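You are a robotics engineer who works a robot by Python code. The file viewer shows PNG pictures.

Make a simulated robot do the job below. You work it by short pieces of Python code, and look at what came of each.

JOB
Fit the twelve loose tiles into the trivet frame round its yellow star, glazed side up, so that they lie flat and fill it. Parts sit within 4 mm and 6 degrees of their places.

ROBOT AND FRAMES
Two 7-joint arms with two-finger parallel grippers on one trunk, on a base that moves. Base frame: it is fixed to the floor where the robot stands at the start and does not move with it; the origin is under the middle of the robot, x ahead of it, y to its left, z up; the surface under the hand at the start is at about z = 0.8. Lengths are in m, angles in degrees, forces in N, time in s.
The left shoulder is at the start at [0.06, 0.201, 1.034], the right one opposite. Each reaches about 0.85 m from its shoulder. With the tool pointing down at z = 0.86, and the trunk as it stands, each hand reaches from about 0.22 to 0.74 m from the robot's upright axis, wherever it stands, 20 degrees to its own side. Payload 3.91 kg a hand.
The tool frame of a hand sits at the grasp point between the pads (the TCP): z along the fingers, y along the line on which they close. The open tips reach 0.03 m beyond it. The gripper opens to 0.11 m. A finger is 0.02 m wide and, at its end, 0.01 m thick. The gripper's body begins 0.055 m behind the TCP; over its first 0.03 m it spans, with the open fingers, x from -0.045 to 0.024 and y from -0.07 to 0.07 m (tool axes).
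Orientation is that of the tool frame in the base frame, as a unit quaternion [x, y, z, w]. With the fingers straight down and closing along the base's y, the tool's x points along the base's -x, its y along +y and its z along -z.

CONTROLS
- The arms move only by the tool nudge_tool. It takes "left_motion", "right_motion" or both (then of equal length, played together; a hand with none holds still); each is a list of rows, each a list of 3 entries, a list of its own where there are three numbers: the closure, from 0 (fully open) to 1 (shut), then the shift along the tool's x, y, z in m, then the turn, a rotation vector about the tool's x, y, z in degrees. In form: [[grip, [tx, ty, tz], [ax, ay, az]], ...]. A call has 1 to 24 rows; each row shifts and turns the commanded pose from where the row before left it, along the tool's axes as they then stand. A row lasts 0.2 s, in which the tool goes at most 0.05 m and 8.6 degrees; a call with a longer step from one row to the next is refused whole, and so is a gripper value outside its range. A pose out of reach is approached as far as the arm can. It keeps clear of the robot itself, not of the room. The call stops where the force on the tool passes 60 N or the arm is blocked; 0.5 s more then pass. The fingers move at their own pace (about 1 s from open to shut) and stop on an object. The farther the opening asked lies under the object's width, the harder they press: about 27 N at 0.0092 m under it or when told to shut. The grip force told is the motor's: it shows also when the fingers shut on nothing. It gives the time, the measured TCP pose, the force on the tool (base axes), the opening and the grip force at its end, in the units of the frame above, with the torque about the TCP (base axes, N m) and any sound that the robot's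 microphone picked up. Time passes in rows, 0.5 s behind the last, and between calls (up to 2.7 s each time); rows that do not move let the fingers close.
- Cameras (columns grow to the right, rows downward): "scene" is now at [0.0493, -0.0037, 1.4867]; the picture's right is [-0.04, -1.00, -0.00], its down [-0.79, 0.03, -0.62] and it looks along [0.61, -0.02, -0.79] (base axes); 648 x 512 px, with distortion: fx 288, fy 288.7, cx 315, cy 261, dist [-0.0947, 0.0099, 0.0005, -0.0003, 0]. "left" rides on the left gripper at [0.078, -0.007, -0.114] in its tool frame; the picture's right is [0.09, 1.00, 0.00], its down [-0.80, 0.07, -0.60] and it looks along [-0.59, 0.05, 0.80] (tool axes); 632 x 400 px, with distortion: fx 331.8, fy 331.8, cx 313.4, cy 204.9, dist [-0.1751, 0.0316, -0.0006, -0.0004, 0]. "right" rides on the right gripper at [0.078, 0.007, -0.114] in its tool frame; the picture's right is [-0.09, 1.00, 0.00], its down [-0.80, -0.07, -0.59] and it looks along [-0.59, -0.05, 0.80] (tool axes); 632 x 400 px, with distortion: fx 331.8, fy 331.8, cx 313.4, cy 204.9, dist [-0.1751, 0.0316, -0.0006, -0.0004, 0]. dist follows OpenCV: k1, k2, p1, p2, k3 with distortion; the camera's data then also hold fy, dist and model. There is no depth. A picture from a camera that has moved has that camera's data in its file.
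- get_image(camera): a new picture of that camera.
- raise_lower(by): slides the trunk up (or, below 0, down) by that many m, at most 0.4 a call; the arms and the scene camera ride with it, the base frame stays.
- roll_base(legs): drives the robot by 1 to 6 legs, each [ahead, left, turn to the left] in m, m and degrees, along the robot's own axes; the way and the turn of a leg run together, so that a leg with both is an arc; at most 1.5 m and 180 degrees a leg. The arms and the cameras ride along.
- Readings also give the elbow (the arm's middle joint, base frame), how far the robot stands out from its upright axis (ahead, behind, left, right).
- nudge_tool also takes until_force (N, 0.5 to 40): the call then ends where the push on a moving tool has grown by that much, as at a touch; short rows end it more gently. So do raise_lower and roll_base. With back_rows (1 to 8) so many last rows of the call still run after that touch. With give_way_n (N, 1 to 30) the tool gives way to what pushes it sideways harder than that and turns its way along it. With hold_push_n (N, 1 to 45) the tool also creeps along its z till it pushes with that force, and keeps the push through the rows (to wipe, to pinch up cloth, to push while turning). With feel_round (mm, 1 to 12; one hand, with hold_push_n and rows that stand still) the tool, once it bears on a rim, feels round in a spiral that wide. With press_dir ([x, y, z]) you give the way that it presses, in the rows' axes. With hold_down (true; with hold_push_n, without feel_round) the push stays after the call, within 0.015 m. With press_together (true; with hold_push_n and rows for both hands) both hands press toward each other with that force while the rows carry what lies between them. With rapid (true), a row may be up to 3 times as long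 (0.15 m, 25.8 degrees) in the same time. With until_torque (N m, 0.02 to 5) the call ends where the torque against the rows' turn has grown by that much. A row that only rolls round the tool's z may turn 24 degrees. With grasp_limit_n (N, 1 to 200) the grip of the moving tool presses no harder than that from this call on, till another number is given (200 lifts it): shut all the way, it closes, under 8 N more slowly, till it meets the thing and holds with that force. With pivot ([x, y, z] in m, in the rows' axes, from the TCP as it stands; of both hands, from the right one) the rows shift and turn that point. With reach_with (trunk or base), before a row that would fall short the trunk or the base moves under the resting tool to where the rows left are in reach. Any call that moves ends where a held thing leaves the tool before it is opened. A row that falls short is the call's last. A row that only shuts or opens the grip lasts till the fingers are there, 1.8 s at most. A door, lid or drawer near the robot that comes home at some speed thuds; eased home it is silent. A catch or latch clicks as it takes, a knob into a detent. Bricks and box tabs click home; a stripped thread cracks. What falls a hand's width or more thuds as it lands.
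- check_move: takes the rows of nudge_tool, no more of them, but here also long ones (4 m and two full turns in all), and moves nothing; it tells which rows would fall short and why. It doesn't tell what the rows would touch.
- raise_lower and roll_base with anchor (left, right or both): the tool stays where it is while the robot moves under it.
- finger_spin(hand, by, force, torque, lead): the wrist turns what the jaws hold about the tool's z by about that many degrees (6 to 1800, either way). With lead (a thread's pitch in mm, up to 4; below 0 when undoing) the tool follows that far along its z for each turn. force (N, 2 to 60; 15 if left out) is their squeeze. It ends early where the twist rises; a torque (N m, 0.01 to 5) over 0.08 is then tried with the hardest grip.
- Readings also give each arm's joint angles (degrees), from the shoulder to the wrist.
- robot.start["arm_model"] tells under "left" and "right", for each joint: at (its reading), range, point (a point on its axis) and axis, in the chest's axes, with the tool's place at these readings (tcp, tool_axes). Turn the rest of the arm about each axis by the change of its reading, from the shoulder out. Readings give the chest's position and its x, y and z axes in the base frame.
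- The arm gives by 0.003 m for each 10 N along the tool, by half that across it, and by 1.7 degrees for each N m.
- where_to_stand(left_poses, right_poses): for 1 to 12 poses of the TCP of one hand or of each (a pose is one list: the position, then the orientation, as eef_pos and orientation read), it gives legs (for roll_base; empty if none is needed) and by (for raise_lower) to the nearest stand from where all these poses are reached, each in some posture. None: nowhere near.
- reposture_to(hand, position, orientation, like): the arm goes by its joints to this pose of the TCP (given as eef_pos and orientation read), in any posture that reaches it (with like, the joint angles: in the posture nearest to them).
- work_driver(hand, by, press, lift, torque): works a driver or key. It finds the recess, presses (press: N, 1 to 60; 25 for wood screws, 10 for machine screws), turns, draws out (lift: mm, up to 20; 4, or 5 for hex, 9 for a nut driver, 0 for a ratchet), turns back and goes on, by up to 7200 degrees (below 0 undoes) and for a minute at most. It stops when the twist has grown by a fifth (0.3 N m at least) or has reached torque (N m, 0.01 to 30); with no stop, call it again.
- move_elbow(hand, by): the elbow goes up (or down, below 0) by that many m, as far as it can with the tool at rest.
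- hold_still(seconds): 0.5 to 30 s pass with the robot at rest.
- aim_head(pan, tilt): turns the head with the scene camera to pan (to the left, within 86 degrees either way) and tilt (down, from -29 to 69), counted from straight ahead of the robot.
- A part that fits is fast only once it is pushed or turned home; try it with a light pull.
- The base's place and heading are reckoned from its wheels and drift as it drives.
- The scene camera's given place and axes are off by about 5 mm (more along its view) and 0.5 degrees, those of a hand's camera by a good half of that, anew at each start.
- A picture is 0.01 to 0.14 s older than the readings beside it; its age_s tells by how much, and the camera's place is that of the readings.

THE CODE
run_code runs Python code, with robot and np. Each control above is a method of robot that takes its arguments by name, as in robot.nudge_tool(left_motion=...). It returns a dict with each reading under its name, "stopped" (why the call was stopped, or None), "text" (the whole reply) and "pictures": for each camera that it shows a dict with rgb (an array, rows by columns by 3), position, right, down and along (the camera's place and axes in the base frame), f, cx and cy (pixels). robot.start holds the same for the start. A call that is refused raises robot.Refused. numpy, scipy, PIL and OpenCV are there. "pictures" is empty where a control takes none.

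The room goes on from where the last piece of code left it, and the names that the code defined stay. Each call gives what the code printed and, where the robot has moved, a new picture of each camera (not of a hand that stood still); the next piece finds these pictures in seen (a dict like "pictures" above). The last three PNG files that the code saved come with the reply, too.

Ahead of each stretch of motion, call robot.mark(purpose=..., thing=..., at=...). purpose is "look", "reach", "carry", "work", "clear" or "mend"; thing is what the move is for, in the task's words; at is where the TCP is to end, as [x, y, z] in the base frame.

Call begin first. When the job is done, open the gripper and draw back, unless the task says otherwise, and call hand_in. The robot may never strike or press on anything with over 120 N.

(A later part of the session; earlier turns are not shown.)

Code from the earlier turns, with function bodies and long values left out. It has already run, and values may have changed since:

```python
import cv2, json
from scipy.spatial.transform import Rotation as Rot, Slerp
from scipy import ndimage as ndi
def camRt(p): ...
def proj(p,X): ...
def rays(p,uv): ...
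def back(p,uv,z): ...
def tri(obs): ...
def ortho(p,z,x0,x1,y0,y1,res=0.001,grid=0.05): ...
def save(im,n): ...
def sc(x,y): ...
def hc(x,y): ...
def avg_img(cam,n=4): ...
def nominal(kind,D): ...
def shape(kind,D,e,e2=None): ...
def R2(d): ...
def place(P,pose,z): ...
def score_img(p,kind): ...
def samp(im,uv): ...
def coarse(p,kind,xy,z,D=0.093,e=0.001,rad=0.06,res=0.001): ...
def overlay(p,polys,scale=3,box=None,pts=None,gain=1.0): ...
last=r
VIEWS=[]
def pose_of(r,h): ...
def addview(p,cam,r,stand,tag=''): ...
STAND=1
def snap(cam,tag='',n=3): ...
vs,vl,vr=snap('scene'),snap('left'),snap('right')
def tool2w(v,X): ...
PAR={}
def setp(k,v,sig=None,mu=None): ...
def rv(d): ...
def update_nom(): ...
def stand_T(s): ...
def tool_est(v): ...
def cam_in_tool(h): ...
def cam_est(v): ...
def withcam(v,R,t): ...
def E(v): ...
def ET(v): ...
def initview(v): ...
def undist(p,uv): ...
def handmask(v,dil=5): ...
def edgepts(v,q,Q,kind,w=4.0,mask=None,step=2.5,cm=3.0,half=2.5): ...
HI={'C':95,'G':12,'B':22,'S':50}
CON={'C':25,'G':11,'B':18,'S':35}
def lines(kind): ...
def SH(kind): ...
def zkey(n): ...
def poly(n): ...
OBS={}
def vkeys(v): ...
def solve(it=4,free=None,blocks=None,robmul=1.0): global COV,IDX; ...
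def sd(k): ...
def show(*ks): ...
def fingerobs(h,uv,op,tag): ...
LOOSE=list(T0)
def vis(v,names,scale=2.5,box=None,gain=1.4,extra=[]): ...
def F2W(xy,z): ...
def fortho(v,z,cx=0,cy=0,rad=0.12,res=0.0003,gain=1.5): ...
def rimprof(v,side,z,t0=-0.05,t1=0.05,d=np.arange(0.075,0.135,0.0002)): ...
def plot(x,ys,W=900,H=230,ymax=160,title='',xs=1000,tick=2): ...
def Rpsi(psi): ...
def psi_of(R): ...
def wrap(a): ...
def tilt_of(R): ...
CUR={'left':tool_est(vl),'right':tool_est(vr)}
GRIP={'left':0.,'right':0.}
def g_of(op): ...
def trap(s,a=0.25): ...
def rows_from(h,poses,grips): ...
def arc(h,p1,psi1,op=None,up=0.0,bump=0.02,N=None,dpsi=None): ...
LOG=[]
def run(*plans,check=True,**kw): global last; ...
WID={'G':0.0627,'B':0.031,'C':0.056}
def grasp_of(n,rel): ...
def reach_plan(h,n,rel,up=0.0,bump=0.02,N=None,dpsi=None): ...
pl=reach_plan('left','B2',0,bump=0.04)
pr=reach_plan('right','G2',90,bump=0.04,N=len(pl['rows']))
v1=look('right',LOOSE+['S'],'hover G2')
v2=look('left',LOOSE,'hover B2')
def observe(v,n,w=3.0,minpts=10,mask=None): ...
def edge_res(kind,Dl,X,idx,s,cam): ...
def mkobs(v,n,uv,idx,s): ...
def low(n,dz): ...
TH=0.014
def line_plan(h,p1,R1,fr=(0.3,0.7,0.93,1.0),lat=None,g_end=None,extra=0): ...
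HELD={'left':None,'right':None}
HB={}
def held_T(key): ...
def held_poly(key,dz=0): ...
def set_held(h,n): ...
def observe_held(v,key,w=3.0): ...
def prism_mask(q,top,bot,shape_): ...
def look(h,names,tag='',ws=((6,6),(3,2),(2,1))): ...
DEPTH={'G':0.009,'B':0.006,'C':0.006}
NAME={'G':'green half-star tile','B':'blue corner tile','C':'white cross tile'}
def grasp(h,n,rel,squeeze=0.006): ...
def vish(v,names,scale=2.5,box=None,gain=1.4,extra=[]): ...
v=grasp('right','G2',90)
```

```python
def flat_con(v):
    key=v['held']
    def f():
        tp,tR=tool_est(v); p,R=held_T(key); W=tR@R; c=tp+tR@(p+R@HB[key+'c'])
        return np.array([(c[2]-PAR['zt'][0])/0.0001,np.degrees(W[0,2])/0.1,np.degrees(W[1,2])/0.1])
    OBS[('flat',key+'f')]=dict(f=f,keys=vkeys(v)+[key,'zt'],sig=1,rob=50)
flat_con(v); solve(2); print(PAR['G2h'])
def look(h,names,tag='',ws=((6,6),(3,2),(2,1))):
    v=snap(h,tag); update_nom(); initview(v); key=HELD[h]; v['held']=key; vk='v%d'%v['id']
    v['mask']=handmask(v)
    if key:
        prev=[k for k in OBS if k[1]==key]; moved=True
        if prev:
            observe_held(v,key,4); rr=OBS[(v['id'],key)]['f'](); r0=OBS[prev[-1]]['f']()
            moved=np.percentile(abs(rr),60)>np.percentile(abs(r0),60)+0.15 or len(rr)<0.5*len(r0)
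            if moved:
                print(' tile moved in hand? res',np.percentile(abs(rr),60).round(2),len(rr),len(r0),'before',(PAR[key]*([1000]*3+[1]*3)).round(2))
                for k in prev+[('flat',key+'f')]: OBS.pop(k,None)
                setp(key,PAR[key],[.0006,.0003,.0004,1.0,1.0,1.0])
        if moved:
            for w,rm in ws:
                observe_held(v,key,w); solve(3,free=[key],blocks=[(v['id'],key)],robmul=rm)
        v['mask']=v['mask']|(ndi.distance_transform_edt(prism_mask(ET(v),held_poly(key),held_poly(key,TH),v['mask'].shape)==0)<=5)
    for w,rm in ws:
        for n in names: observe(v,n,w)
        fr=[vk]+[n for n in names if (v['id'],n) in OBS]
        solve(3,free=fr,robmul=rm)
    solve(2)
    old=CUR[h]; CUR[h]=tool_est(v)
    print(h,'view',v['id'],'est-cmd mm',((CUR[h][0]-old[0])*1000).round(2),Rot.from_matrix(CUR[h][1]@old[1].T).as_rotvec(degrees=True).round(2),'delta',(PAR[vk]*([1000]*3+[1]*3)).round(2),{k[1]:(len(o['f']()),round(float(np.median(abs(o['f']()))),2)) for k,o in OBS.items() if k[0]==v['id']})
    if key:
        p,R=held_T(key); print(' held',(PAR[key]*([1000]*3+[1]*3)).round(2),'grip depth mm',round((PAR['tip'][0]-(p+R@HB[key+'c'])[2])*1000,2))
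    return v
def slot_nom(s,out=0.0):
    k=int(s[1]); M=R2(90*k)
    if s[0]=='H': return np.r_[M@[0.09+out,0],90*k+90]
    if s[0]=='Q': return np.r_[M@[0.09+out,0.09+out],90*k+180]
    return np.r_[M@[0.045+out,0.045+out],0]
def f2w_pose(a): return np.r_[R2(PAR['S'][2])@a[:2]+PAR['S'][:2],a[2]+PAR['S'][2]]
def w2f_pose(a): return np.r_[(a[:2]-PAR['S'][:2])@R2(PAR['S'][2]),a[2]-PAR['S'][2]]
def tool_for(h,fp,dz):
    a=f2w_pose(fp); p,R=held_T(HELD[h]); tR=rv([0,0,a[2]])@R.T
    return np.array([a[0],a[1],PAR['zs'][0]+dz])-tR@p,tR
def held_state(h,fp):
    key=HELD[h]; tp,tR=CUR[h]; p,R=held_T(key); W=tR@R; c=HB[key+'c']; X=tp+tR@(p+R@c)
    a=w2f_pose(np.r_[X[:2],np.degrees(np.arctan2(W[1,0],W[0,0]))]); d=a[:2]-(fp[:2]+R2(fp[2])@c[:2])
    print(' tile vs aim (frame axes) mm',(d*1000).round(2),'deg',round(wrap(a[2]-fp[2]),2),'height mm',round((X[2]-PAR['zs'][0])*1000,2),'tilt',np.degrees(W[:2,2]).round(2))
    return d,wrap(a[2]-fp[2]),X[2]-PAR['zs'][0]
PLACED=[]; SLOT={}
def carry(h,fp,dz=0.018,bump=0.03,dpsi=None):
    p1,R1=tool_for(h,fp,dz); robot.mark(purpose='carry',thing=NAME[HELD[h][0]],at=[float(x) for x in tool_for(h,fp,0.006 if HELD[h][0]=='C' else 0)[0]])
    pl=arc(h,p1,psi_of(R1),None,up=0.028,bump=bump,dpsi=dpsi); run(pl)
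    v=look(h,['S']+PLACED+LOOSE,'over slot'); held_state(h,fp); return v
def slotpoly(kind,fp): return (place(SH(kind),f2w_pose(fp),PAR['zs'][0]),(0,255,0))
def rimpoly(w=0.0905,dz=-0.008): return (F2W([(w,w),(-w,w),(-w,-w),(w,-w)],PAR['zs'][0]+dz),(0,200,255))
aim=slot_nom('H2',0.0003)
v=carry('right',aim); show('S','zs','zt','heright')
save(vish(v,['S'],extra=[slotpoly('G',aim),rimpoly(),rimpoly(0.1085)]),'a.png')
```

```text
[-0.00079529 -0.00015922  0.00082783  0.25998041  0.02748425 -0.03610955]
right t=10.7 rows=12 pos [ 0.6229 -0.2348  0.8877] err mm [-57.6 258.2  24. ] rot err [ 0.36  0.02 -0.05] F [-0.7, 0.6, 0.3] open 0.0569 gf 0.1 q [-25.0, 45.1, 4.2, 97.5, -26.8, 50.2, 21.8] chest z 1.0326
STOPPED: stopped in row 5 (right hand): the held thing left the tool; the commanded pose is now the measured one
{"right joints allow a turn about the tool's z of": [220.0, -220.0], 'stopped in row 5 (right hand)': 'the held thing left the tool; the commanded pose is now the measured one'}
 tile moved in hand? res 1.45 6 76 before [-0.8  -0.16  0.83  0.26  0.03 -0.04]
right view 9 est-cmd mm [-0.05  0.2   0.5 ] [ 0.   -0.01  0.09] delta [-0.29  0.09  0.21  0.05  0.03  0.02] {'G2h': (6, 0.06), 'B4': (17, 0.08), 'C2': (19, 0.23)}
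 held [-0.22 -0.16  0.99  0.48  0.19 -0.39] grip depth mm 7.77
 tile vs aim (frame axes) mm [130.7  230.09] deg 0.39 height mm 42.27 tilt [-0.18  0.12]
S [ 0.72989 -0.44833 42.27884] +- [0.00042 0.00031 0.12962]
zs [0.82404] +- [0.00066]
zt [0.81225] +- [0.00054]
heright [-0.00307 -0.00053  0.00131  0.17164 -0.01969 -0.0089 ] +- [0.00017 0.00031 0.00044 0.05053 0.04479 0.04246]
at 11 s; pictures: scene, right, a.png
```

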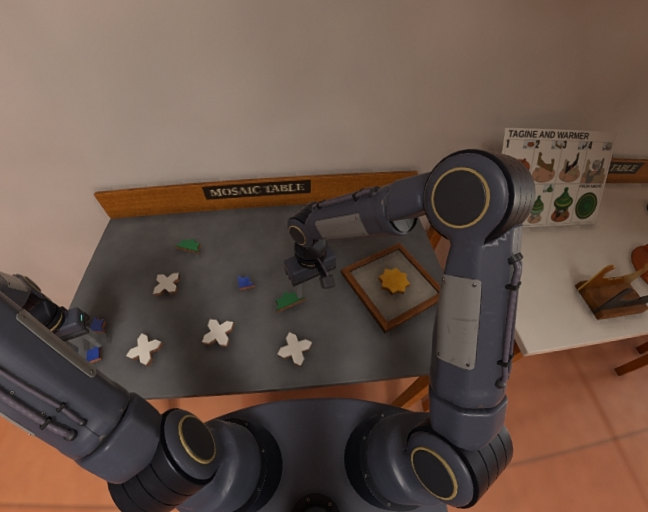

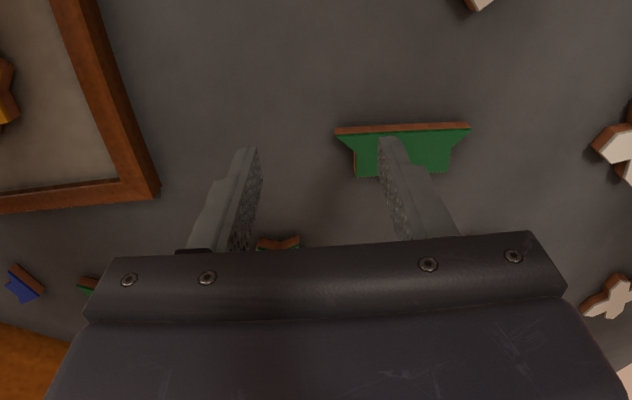

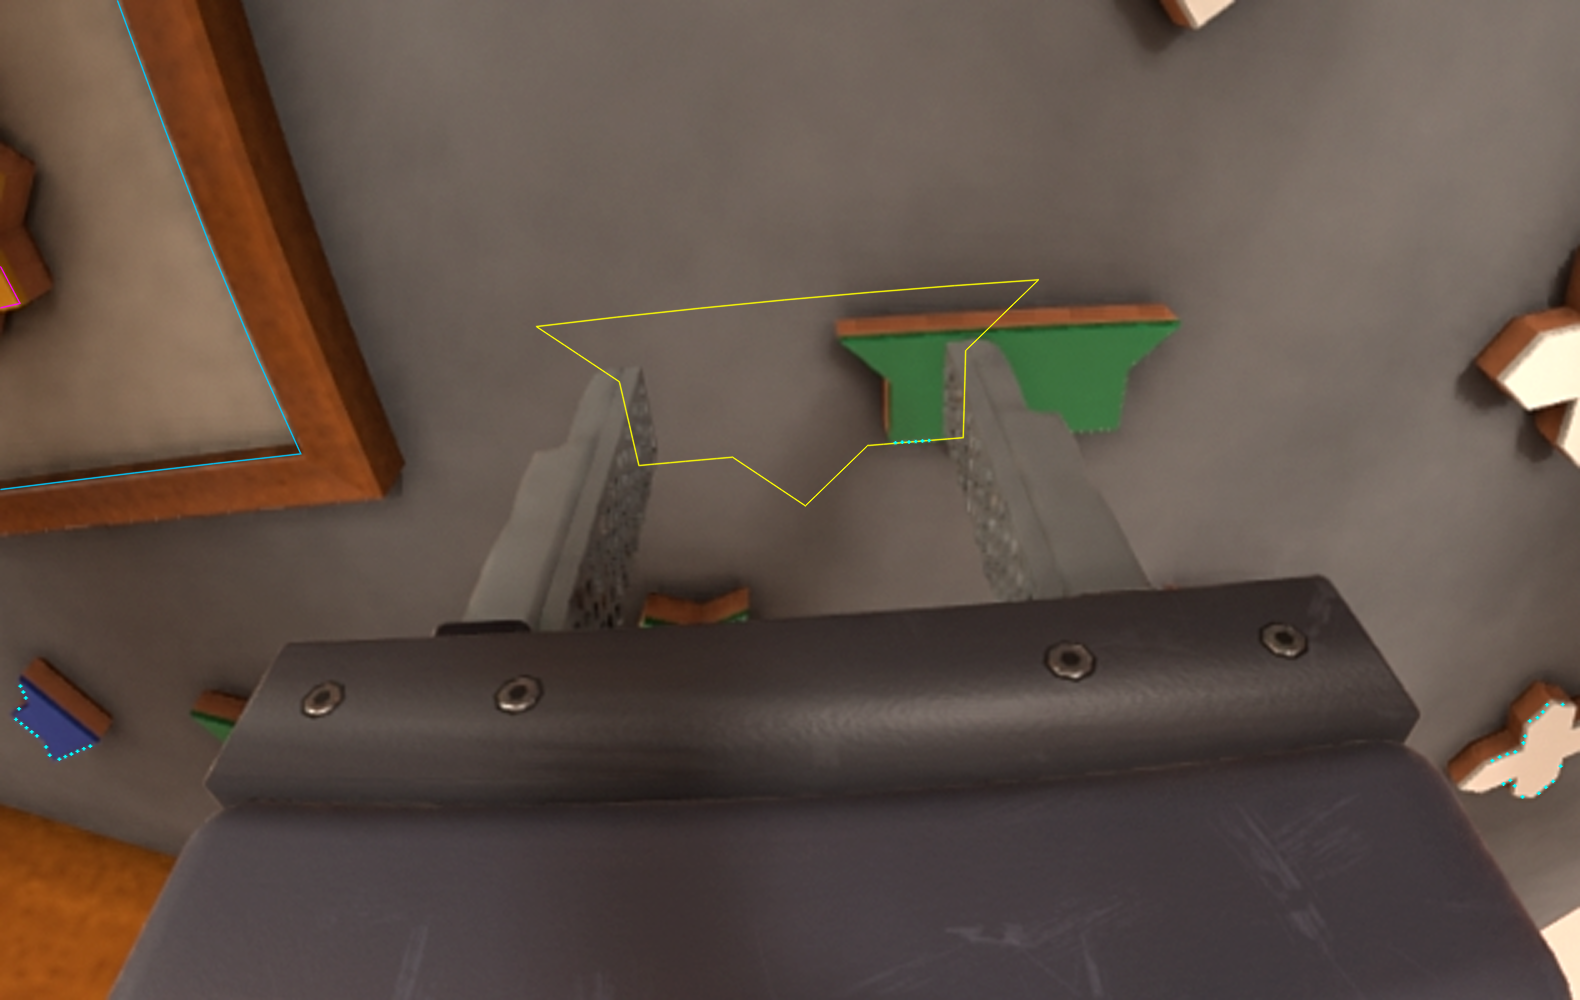

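```python
print(last['text'])
OBS.pop((9,'G2h'),None); HELD['right']=None; v9=VIEWS[9]; v9['held']=None; v9['mask']=handmask(v9)
vsn=snap('scene'); initview(vsn)
s,po=coarse(E(vsn),'G',(0.61,-0.18),0.812,D=0.09,e=0.0005); print(s,po,PAR['G2'])
setp('G2b',po,[.01,.01,10]); LOOSE.append('G2b')
for w,rm in((8,6),(5,3),(3,1),(2,1)):
    observe(v9,'G2b',w); observe(vsn,'G2b',min(w,3)); solve(3,free=['G2b'],robmul=rm)
solve(2); show('G2b','G2','heright'); CUR['right']=tool_est(v9)
print('shift in tile axes',((PAR['G2b'][:2]-PAR['G2'][:2])@R2(PAR['G2'][2])*1000).round(1))
def fingerpolys(v):
    pol=[]
    for s in(-1,1):
        y=s*v['open']/2; z,x=PAR['tip']
        pol.append(np.array([(x,y,z),(-x,y,z),(-x,y,-0.03),(x,y,-0.03)]))
    return pol
v8=VIEWS[8]
save(np.hstack([overlay(ET(v8),fingerpolys(v8),8,(175,120,275,260),gain=2.0),overlay(ET(v8),fingerpolys(v8),8,(370,120,470,260),gain=2.0)]),'a.png')
save(np.hstack([overlay(ET(v9),fingerpolys(v9),8,(175,120,275,260),gain=2.0),overlay(ET(v9),fingerpolys(v9),8,(370,120,470,260),gain=2.0)]),'b.png')
```

```text
time: 10.7
left_eef_pos: [0.3384, 0.2578, 0.8649]
left_orientation: [-0.324, 0.946, 0.001, -0.001]
left_wrist_force: [-0.4, 0.0, 0.1]
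left_ft_torque: [-0.01, -0.01, 0.01]
left_opening: 0.0486
left_grasp_force: 0.0
left_joint angles: [30.2, 24.2, -27.8, 98.9, -1.0, 42.9, -32.1]
left_elbow: [0.2721, 0.0565, 1.2977]
right_eef_pos: [0.6229, -0.2348, 0.8877]
right_orientation: [-0.36, 0.933, 0.003, 0.001]
right_wrist_force: [-0.7, 0.6, 0.3]
right_ft_torque: [0.05, 0.0, 0.02]
right_opening: 0.0569
right_grasp_force: 0.1
right_joint angles: [-25.0, 45.1, 4.2, 97.5, -26.8, 50.2, 21.8]
right_elbow: [0.5149, -0.4532, 1.2943]
right joints allow a turn about the tool's z of: [220.0, -220.0]
trunk travel left (down, up): [-0.478, 0.112]
robot x, y, heading: [0.1976, -0.3484, 16.3]
stands out: [0.497, 0.287, 0.606, 0.294]
chest position: [0.1997, -0.351, 1.0326]
chest axes: [[0.9595, 0.2818, -0.0016], [-0.2818, 0.9595, -0.0006], [0.0013, 0.001, 1.0]]
head pan, tilt: [-2.2, 51.9]
stopped in row 5 (right hand): the held thing left the tool; the commanded pose is now the measured one
0.8287337662337663 [  0.59229689  -0.18545723 314.        ] [  0.59062906  -0.19104665 312.41597901]
G2b [  0.5939   -0.18727 311.42083] +- [0.00033 0.00036 0.10665]
G2 [  0.59064  -0.19104 312.4152 ] +- [0.00028 0.00023 0.06747]
heright [-0.00307 -0.00069  0.00149  0.17188 -0.01828 -0.00881] +- [0.00017 0.00033 0.00046 0.04885 0.04462 0.04241]
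shift in tile axes [-0.6  5. ]
at 11 s; pictures: a.png, b.png
```

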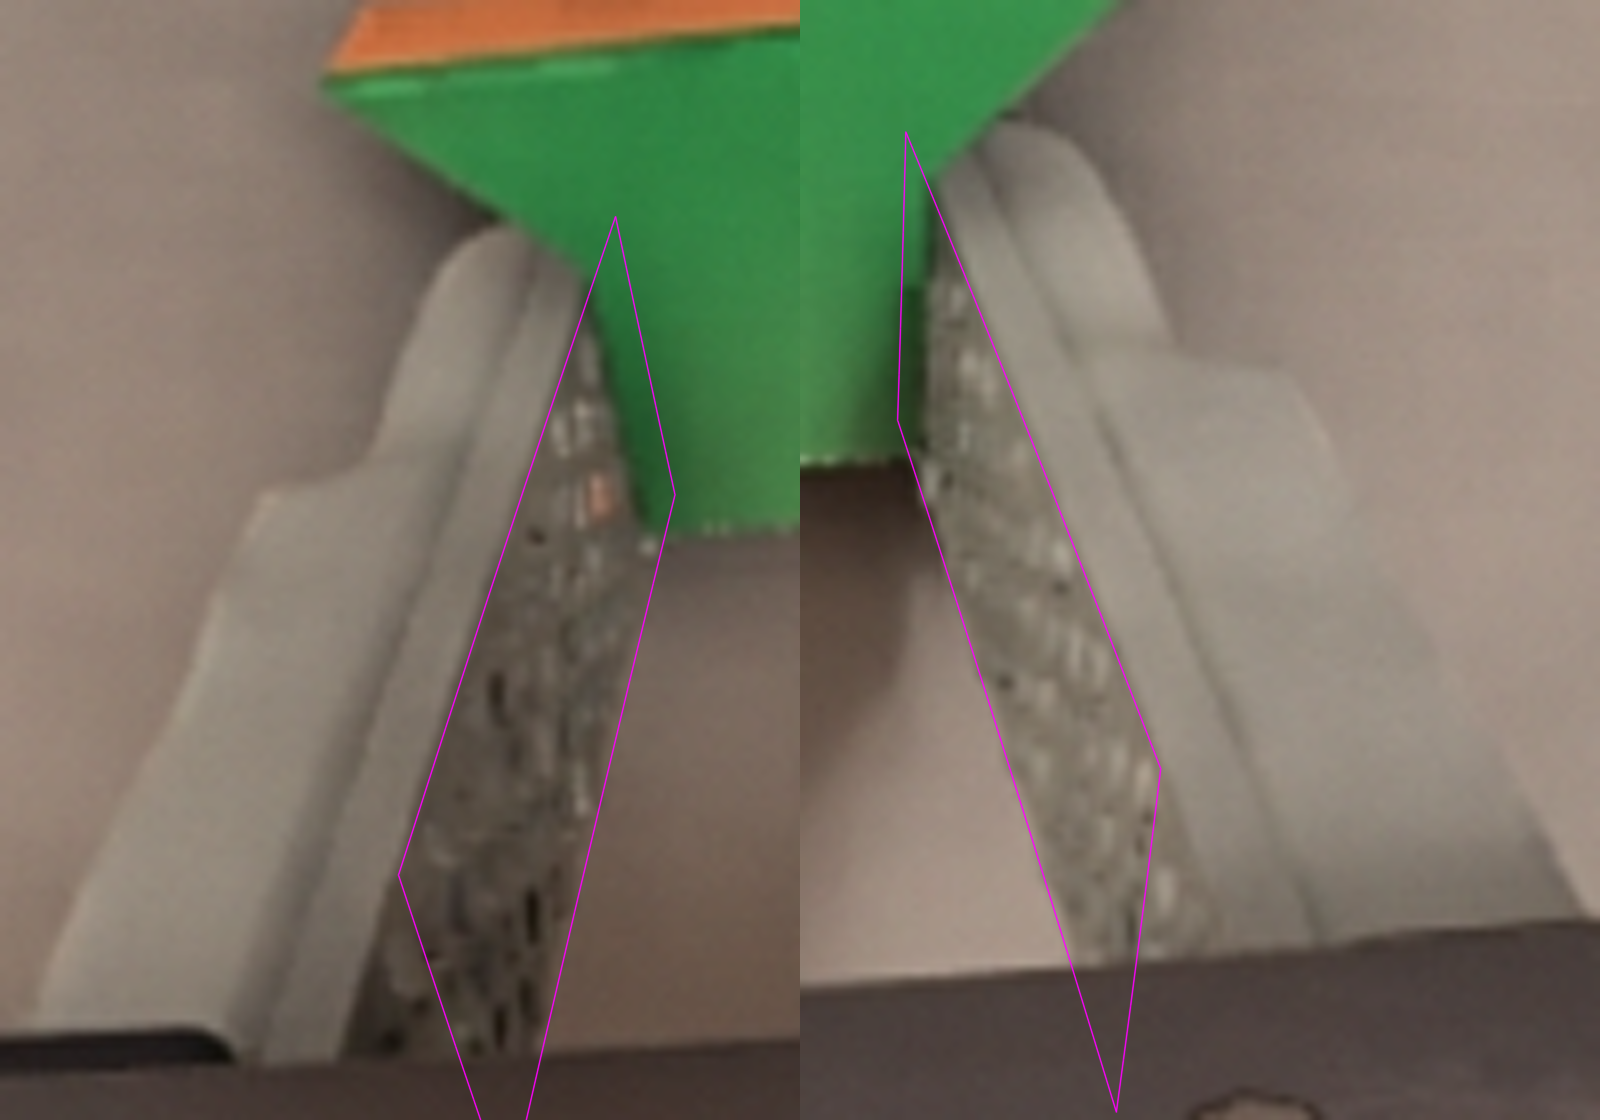

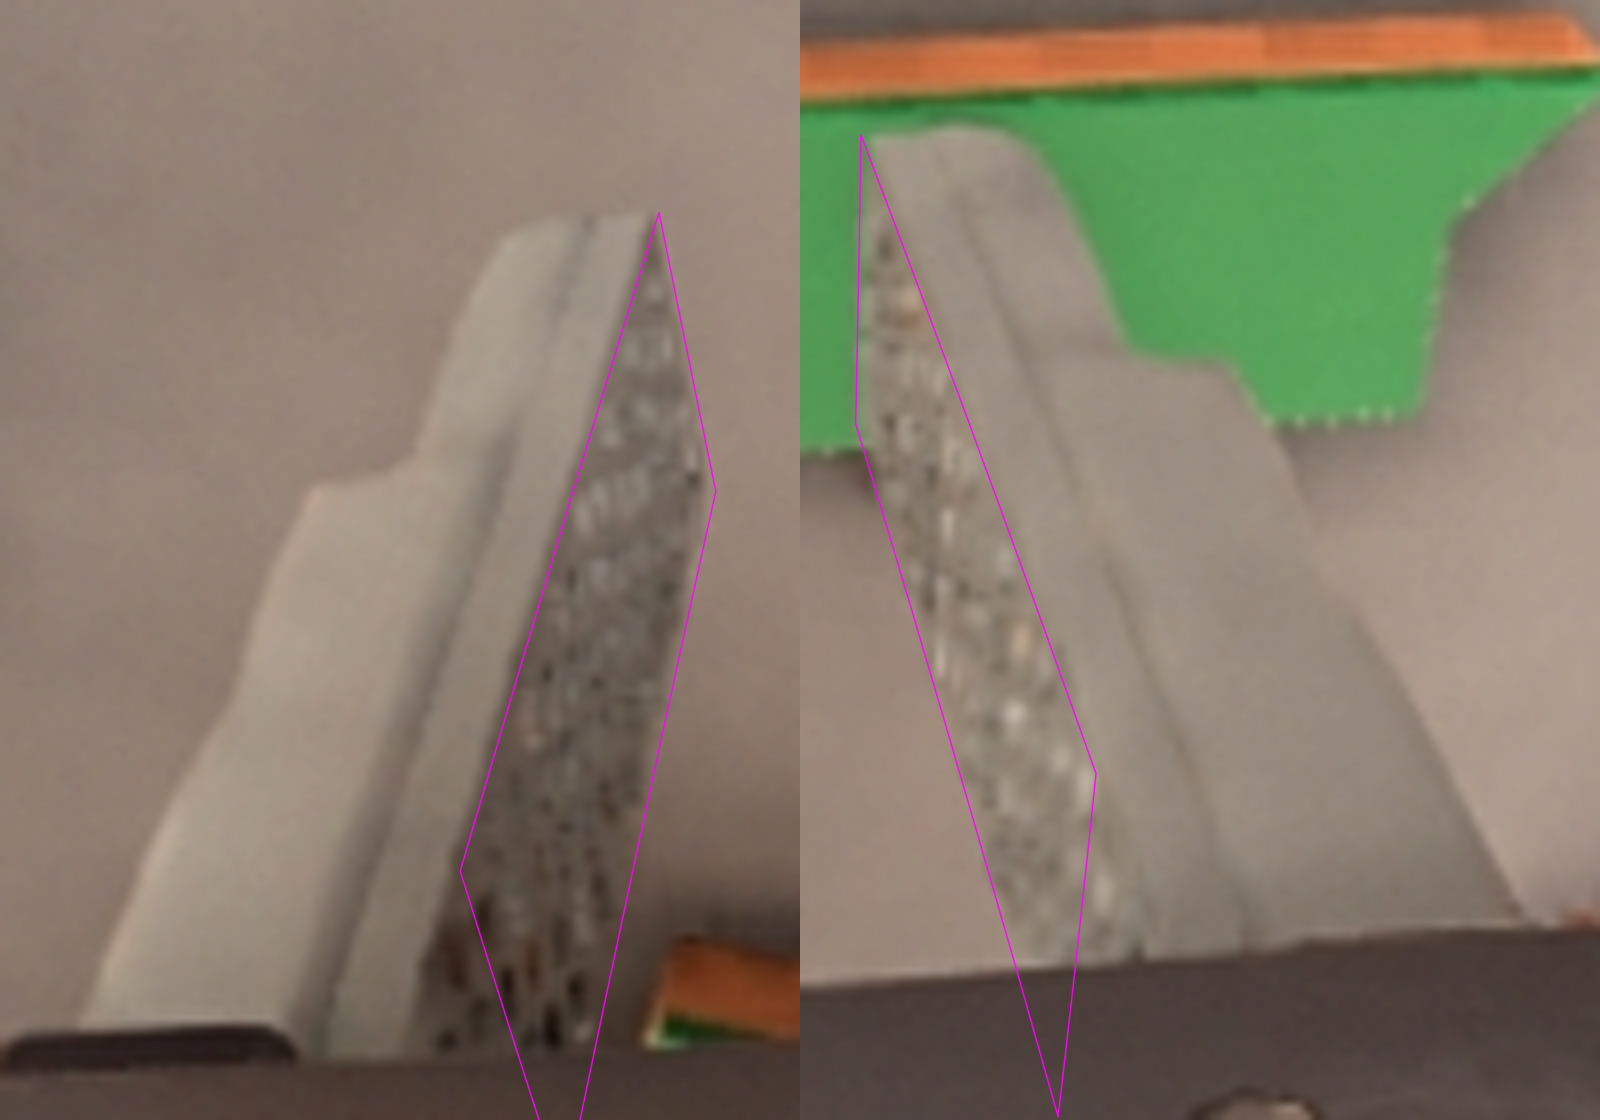

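```python
def grasp(h,n,rel,depth=None,purpose='reach',squeeze=0.012):
    xy,psi=grasp_of(n,rel); p1=[*xy,PAR['zt'][0]+PAR['tip'][0]-(depth or DEPTH[n[0]])]
    robot.mark(purpose=purpose,thing=NAME[n[0]],at=[float(x) for x in p1])
    r=run(line_plan(h,p1,Rpsi(psi),g_end=g_of(WID[n[0]]-squeeze)))
    assert not r['stopped']
    set_held(h,n); LOOSE.remove(n)
    v=look(h,LOOSE,'grasp '+n); flat_con(v); solve(2); CUR[h]=tool_est(v); return v
pl=reach_plan('right','G2b',90,bump=0.003)
robot.mark(purpose='mend',thing=NAME['G'],at=[float(x) for x in pl['end'][0]-[0,0,0.034]])
run(pl); look('right',LOOSE,'hover G2b')
v=grasp('right','G2b',90,depth=0.012,purpose='mend')
robot.mark(purpose='carry',thing=NAME['G'],at=[float(x) for x in tool_for('right',aim,0)[0]])
r=run(line_plan('right',CUR['right'][0]+[0,0,0.006],CUR['right'][1],fr=(0.4,1.0)))
if not r['stopped']:
    vb=look('right',LOOSE,'lift'); save(np.vstack([vish(x,[],4,(170,80,470,260)) for x in(v,vb)]),'a.png')
```

```text
right t=12.0 rows=4 pos [ 0.6117 -0.1707  0.8631] err mm [-0.6  0.4 -0.9] rot err [-0.23  0.28 -0.2 ] F [-0.6, -0.3, -0.1] open 0.0801 gf 0.2 q [-30.5, 54.6, 4.1, 88.6, -25.8, 51.4, 27.1] chest z 1.0331
{"right joints allow a turn about the tool's z of": [200.0, -220.0]}
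right view 11 est-cmd mm [-0.64 -0.26 -0.46] [-0.22  0.28 -0.18] delta [-0.12 -0.11 -0.04 -0.02 -0.02  0.  ] {'C2': (16, 0.12), 'G4': (18, 0.05), 'G2b': (102, 0.09)}
right t=14.0 rows=5 pos [ 0.6123 -0.1712  0.8302] err mm [ 0.  -0.1  0.3] rot err [ 0.25 -0.03  0.29] F [0.1, 0.0, 0.5] open 0.062 gf 27.1 q [-30.0, 58.3, 3.0, 89.1, -27.1, 46.6, 27.5] chest z 1.0331
{"right joints allow a turn about the tool's z of": [200.0, -220.0]}
right view 12 est-cmd mm [-0.32  0.24  0.11] [ 0.31 -0.03  0.44] delta [-0.01  0.15 -0.1   0.    0.01  0.02] {'G2bh': (76, 0.06), 'G4': (10, 0.07)}
 held [ 0.69 -0.18  0.36  0.14  0.26  0.29] grip depth mm 11.61
right t=14.8 rows=2 pos [ 0.6133 -0.1707  0.8353] err mm [ 1.4  0.2 -0.8] rot err [-0.06 -0.01 -0.14] F [-0.2, -0.6, -0.6] open 0.062 gf 27.5 q [-30.0, 57.8, 3.2, 89.0, -26.9, 47.2, 27.3] chest z 1.0331
{"right joints allow a turn about the tool's z of": [200.0, -220.0]}
right view 13 est-cmd mm [ 1.42  0.37 -1.22] [-0.07  0.03 -0.09] delta [-0.14  0.02 -0.38  0.02  0.05 -0.  ] {'G2bh': (78, 0.05), 'G4': (10, 0.08)}
 held [ 0.75 -0.17  0.29  0.22  0.23  0.31] grip depth mm 11.68
at 15 s; pictures: scene, right, a.png
```

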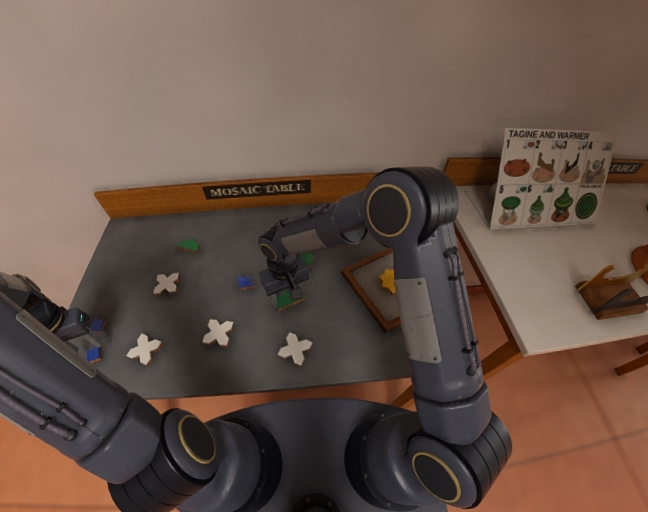

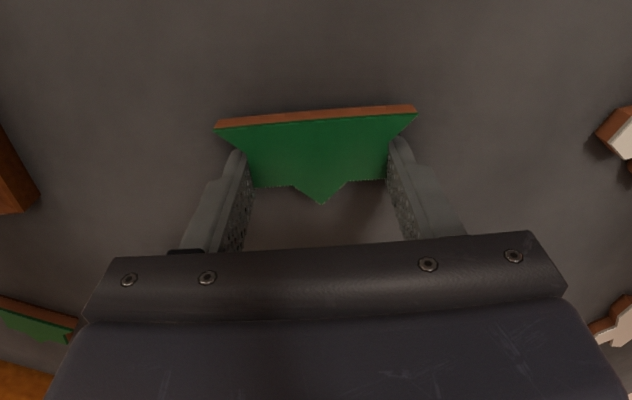

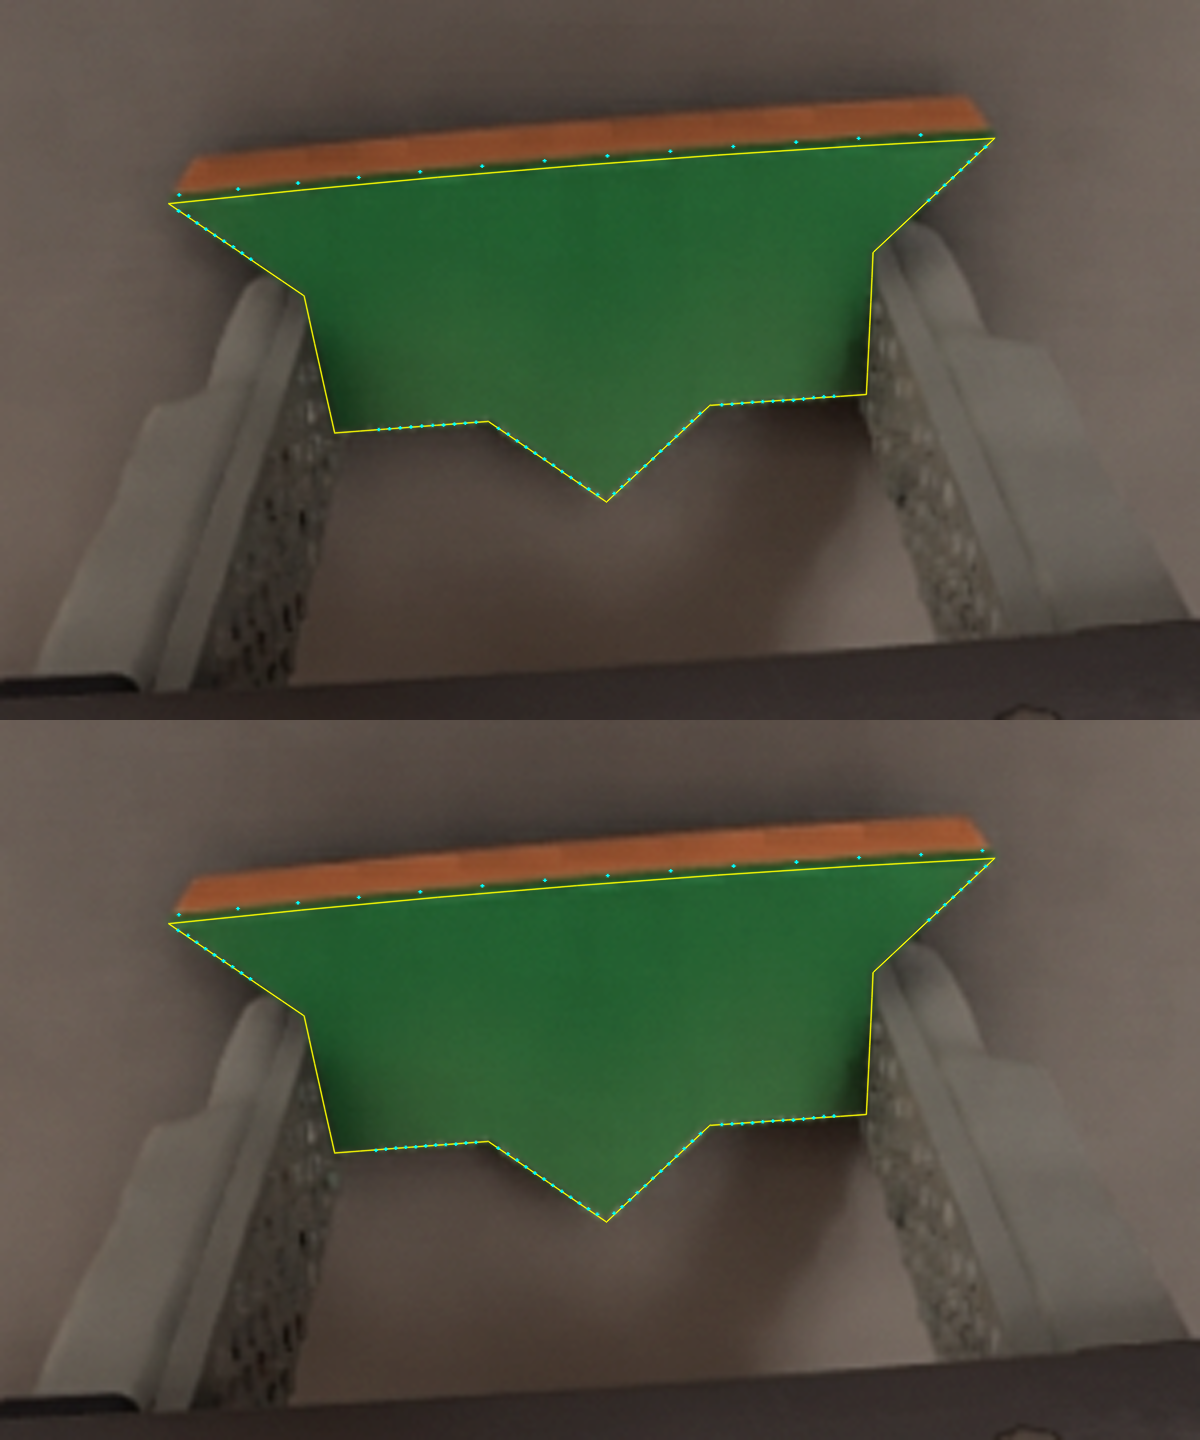

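```python
def arc(h,p1,psi1,op=None,up=0.0,bump=0.02,N=None,dpsi=None,down=0.012,vmax=0.045):
    p0,R0=CUR[h]; p1=np.array(p1,float); psi0=psi_of(R0); d=wrap(psi1-psi0) if dpsi is None else dpsi
    pre=[(p0+[0,0,up*f],R0) for f in(0.3,1.0)] if up>0 else []
    post=[(p1+[0,0,down*f],Rpsi(psi1)) for f in(0.3,0.0)] if down>0 else []
    pa=p0+[0,0,up]; pb=p1+[0,0,down]; g0=GRIP[h]; g1=g0 if op is None else g_of(op)
    for n in ([N-len(pre)-len(post)] if N else range(4,60)):
        s=np.arange(1,n+1)/n; u=trap(s); w=trap(s,0.15)
        P=pa+u[:,None]*(pb-pa); P[:,2]+=bump*np.sin(np.pi*s**0.85)
        poses=pre+[(P[i],Rpsi(psi0+d*w[i])) for i in range(n)]+post
        grips=[g0]*len(pre)+[g1]*(n+len(post))
        rows=rows_from(h,poses,grips)
        if max(np.linalg.norm(r[1]) for r in rows)<vmax and max(np.linalg.norm(r[2]) for r in rows)<8.4: break
    return dict(h=h,rows=rows,end=poses[-1],g=grips[-1])
def carry(h,fp,dz=0.017,up=0.025,bump=0.02,dpsi=None):
    p1,R1=tool_for(h,fp,dz); robot.mark(purpose='carry',thing=NAME[HELD[h][0]],at=[float(x) for x in tool_for(h,fp,0.006 if HELD[h][0]=='C' else 0)[0]])
    pl=arc(h,p1,psi_of(R1),None,up=up,bump=bump,dpsi=dpsi,vmax=0.042); r=run(pl)
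    assert not r['stopped']
    v=look(h,['S']+PLACED+LOOSE,'over slot'); held_state(h,fp); return v
v=carry('right',aim,up=0.02); show('S','zs','zt','heright')
save(vish(v,['S'],extra=[slotpoly('G',aim),rimpoly(),rimpoly(0.1085)]),'a.png')
```

```text
right t=18.0 rows=15 pos [ 0.6787 -0.4926  0.8611] err mm [-3.  -0.6  2. ] rot err [-0.11 -0.04 -0.28] F [0.9, 0.1, -0.5] open 0.062 gf 26.4 q [6.2, 29.3, -3.1, 111.0, -29.2, 40.2, -12.2] chest z 1.0324
{"right joints allow a turn about the tool's z of": [260.0, -180.0]}
right view 14 est-cmd mm [-2.02 -1.61  1.36] [-0.13 -0.04 -0.34] delta [ 0.69 -0.82 -0.23 -0.02 -0.01 -0.02] {'G2bh': (78, 0.1), 'S': (11, 0.06)}
 held [ 0.84 -0.16  0.18  0.2   0.21  0.32] grip depth mm 11.81
 tile vs aim (frame axes) mm [-2.44 -0.86] deg -0.29 height mm 17.85 tilt [-0.02  0.43]
S [ 0.72912 -0.44785 42.22344] +- [0.00033 0.00027 0.12809]
zs [0.82451] +- [0.00063]
zt [0.81233] +- [0.00053]
heright [-0.00301 -0.00065  0.00152  0.15951 -0.01901 -0.03857] +- [0.00016 0.00031 0.00044 0.04309 0.04158 0.03832]
at 18 s; pictures: scene, right, a.png
```

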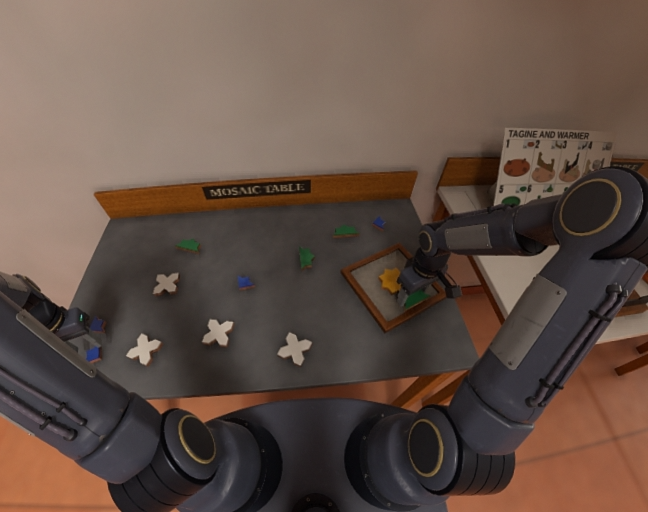

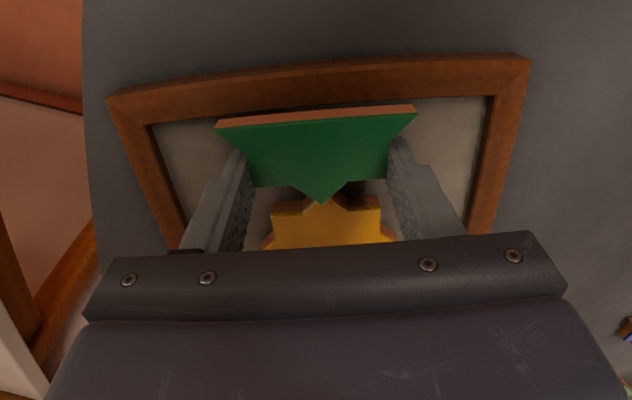

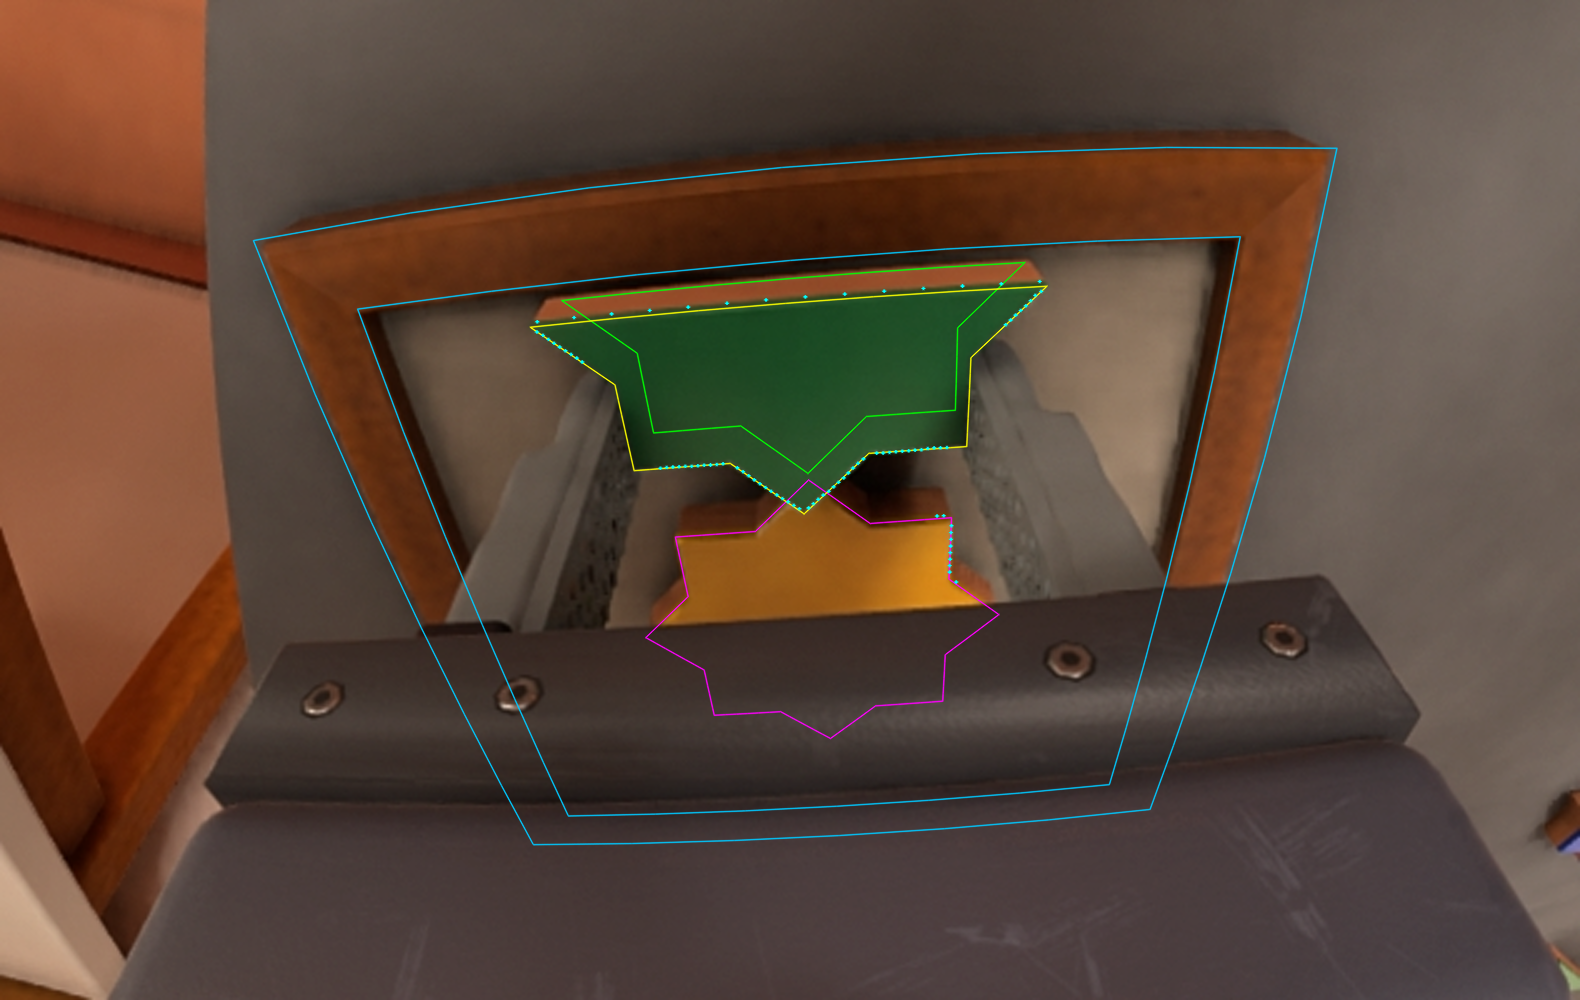

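```python
HI.update(S=28,R=25,C=70,G=9,B=16); CON.update(S=20,R=16,G=8,B=13)
def score_img(p,kind):
    key='sc'+kind
    if key not in p:
        f=p.get('rgbf',p['rgb']).astype(np.float32); r,g,b=f[...,0],f[...,1],f[...,2]
        p[key]={'C':(g+b)/2,'G':g-(r+b)/2*1.0,'B':b-g,'S':g-b,'R':150-(r-1.4*b)}[kind].astype(np.float32)
    return p[key]
setp('rim',[0.0905,0.008],[.0005,.001]); setp('glR',0,0.001)
for c in('scene','left','right'): setp('bias'+c+'R',0,0.15)
RN=np.array([(0,1),(-1,0),(0,-1),(1,0)],float)
_observe=observe
def observe(v,n,w=3.0,minpts=7,mask=None):
    if n!='R': return _observe(v,n,w,minpts,mask)
    OBS.pop((v['id'],'R'),None)
    if 'mask' not in v: v['mask']=handmask(v)
    q=E(v); wi,dz=PAR['rim']; C=np.array([(wi,wi),(-wi,wi),(-wi,-wi),(wi,-wi)]); K=3
    Q=F2W(np.concatenate([np.linspace(C[i],C[(i+1)%4],K,endpoint=False) for i in range(4)]),PAR['zs'][0]-dz)
    R,t=cam_est(v); Y=(Q-t)@R.T
    if Y[:,2].min()<0.03: return 0
    m=np.zeros(v['mask'].shape,np.uint8)
    for k in ['S']+v.setdefault('placed',list(PLACED)): m|=prism_mask(q,poly(k),poly(k)-[0,0,TH],m.shape)
    m=v['mask']|(ndi.distance_transform_edt(m==0)<=4 if m.any() else False)
    e=edgepts(v,q,Q,'R',w,m,step=6,cm=4,half=2.0)
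    if len(e):
        d=undist(v,e[:,1:3]); e=e[np.hypot(d[:,0],d[:,1])<1.1]
    if len(e)<minpts: return 0
    d=undist(v,e[:,1:3]); idx=e[:,0].astype(int)//K; s=e[:,3]; N=RN[idx]
    def f():
        R,t=cam_est(v); D=d@R; D=D[:,:2]/D[:,2:]; X=t[:2]+D*(PAR['zs'][0]-PAR['rim'][1]-t[2]); po=PAR['S']; M=R2(po[2])
        a=np.maximum(0,-((D@M)*N).sum(1))*s
        return ((((X-po[:2])@M)*N).sum(1)-PAR['rim'][0])*s-PAR['bias'+v['cam']+'R'][0]+PAR['glR'][0]*a
    OBS[(v['id'],'R')]=dict(f=f,keys=vkeys(v)+['S','zs','rim','glR','bias'+v['cam']+'R'],sig=0.5,rob=0.4,uv=e[:,1:3],idx=idx,s=s); return len(e)
setp('R',0,1)
for w,rm in((4,4),(3,2),(2,1)):
    for x in(vl,vr,v):
        observe(x,'R',w); observe(x,'S',w)
    solve(3,robmul=rm)
show('S','zs','zt','rim','glR','biasrightR','glS','v14','heright')
print({k:(len(o['f']()),round(float(np.median(abs(o['f']()))),2)) for k,o in OBS.items() if k[0] in(4,5,14)})
o=OBS[(14,'R')]; print([(i,o['f']()[o['idx']==i].round(2)) for i in range(4)])
CUR['right']=tool_est(v); held_state('right',aim)
save(vish(v,['S'],3.5,(90,40,550,270),extra=[rimpoly(PAR['rim'][0],-PAR['rim'][1])],gain=1.7),'a.png')
```

```text
S [ 0.72926 -0.4477  42.41618] +- [0.00032 0.00025 0.06484]
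zs [0.82459] +- [0.0006]
zt [0.81237] +- [0.00052]
rim [0.09032 0.00886] +- [0.00018 0.00039]
glR [-0.00082] +- [0.00056]
biasrightR [-0.20453] +- [0.12135]
glS [0.00038] +- [0.00032]
v14 [ 0.00051 -0.001   -0.00088 -0.03459 -0.01223 -0.02948] +- [0.00026 0.00026 0.00028 0.05563 0.05699 0.05065]
heright [-0.00299 -0.00071  0.00154  0.18029 -0.01304 -0.02199] +- [0.00016 0.00031 0.00043 0.04252 0.04063 0.03739]
{(4, 'B3'): (36, 0.06), (4, 'C2'): (40, 0.11), (4, 'C3'): (27, 0.08), (4, 'G2'): (47, 0.06), (4, 'G3'): (38, 0.13), (5, 'B3'): (22, 0.06), (5, 'C4'): (27, 0.09), (5, 'G2'): (39, 0.08), (14, 'G2bh'): (78, 0.11), (4, 'R'): (35, 0.06), (4, 'S'): (50, 0.08), (5, 'R'): (60, 0.09), (5, 'S'): (60, 0.1), (14, 'R'): (55, 0.16), (14, 'S'): (34, 0.24)}
[(0, array([ 0.23,  0.31,  0.2 , -0.01,  0.22,  0.02,  0.16,  0.21,  0.01, -0.1 ,  0.28, -0.03, -0.01,  0.4 ,  0.07])), (1, array([-0.16, -0.39,  0.02,  0.11, -0.23,  0.06,  0.03,  0.05,  0.08, -0.16,  0.08,  0.39,  0.2 ,  0.38,  0.48,  0.18, -0.01,  0.22,  0.52,  0.38,  0.7 ,  0.88,  0.68, -0.13, -0.01, -0.06, -0.28,
       -0.05, -0.12, -0.14, -0.12, -0.18])), (2, array([-0.02, -0.32,  0.42,  0.41, -0.07, -0.06,  0.16,  0.94])), (3, array([], dtype=float64))]
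 tile vs aim (frame axes) mm [-2.9  -0.66] deg -0.48 height mm 17.11 tilt [-0.03  0.44]
at 18 s; pictures: a.png
```

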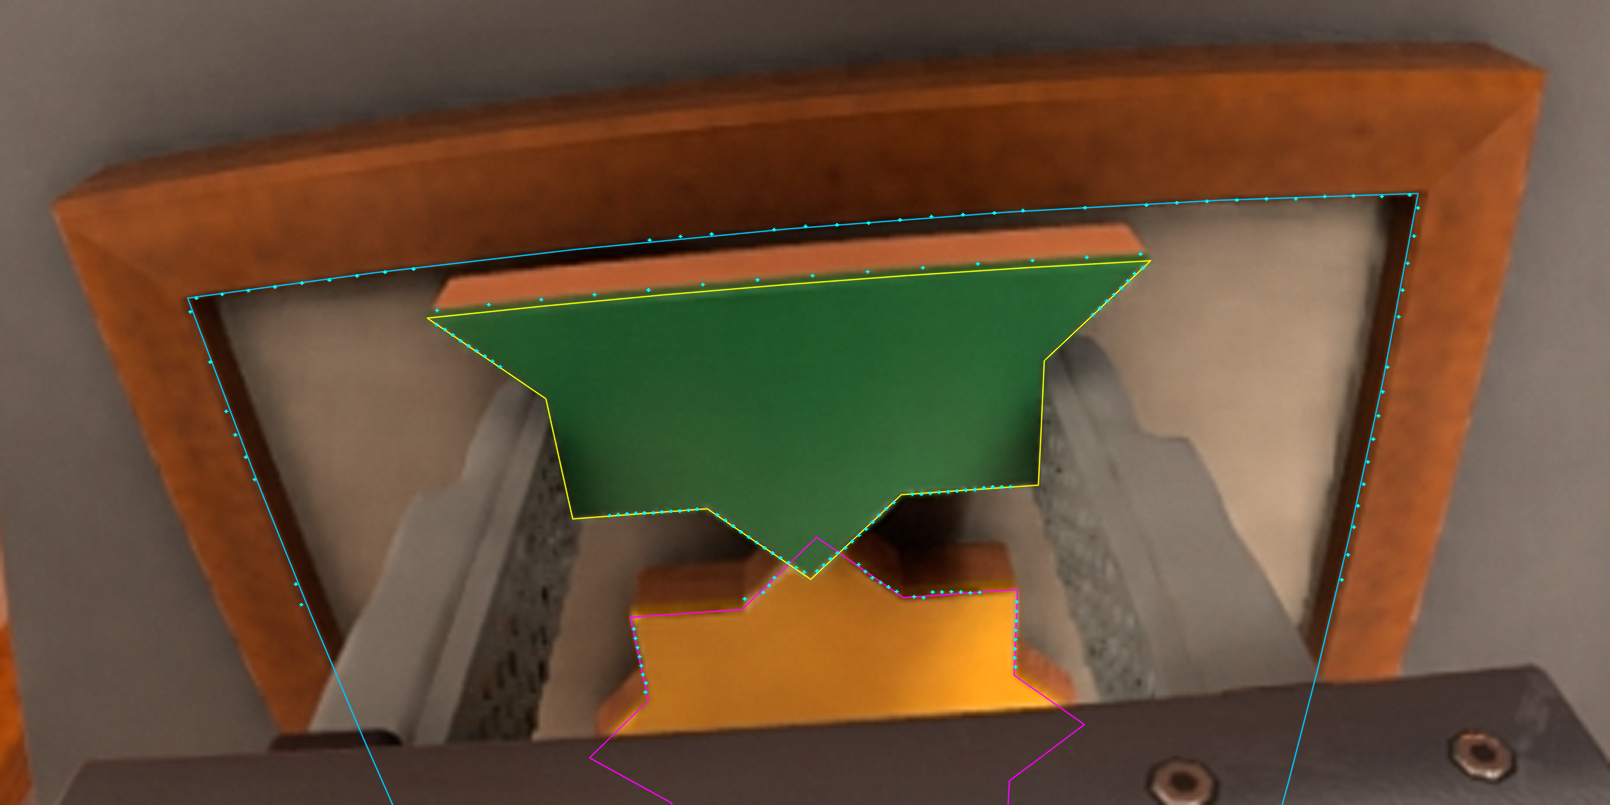

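```python
from scipy.special import erf
from matplotlib.path import Path as _P
```

```text
Traceback (most recent call last):
  File "code18", line 3, in <module>
    from matplotlib.path import Path as _P
ModuleNotFoundError: No module named 'matplotlib'
at 18 s; pictures: none, as the robot has not moved
```

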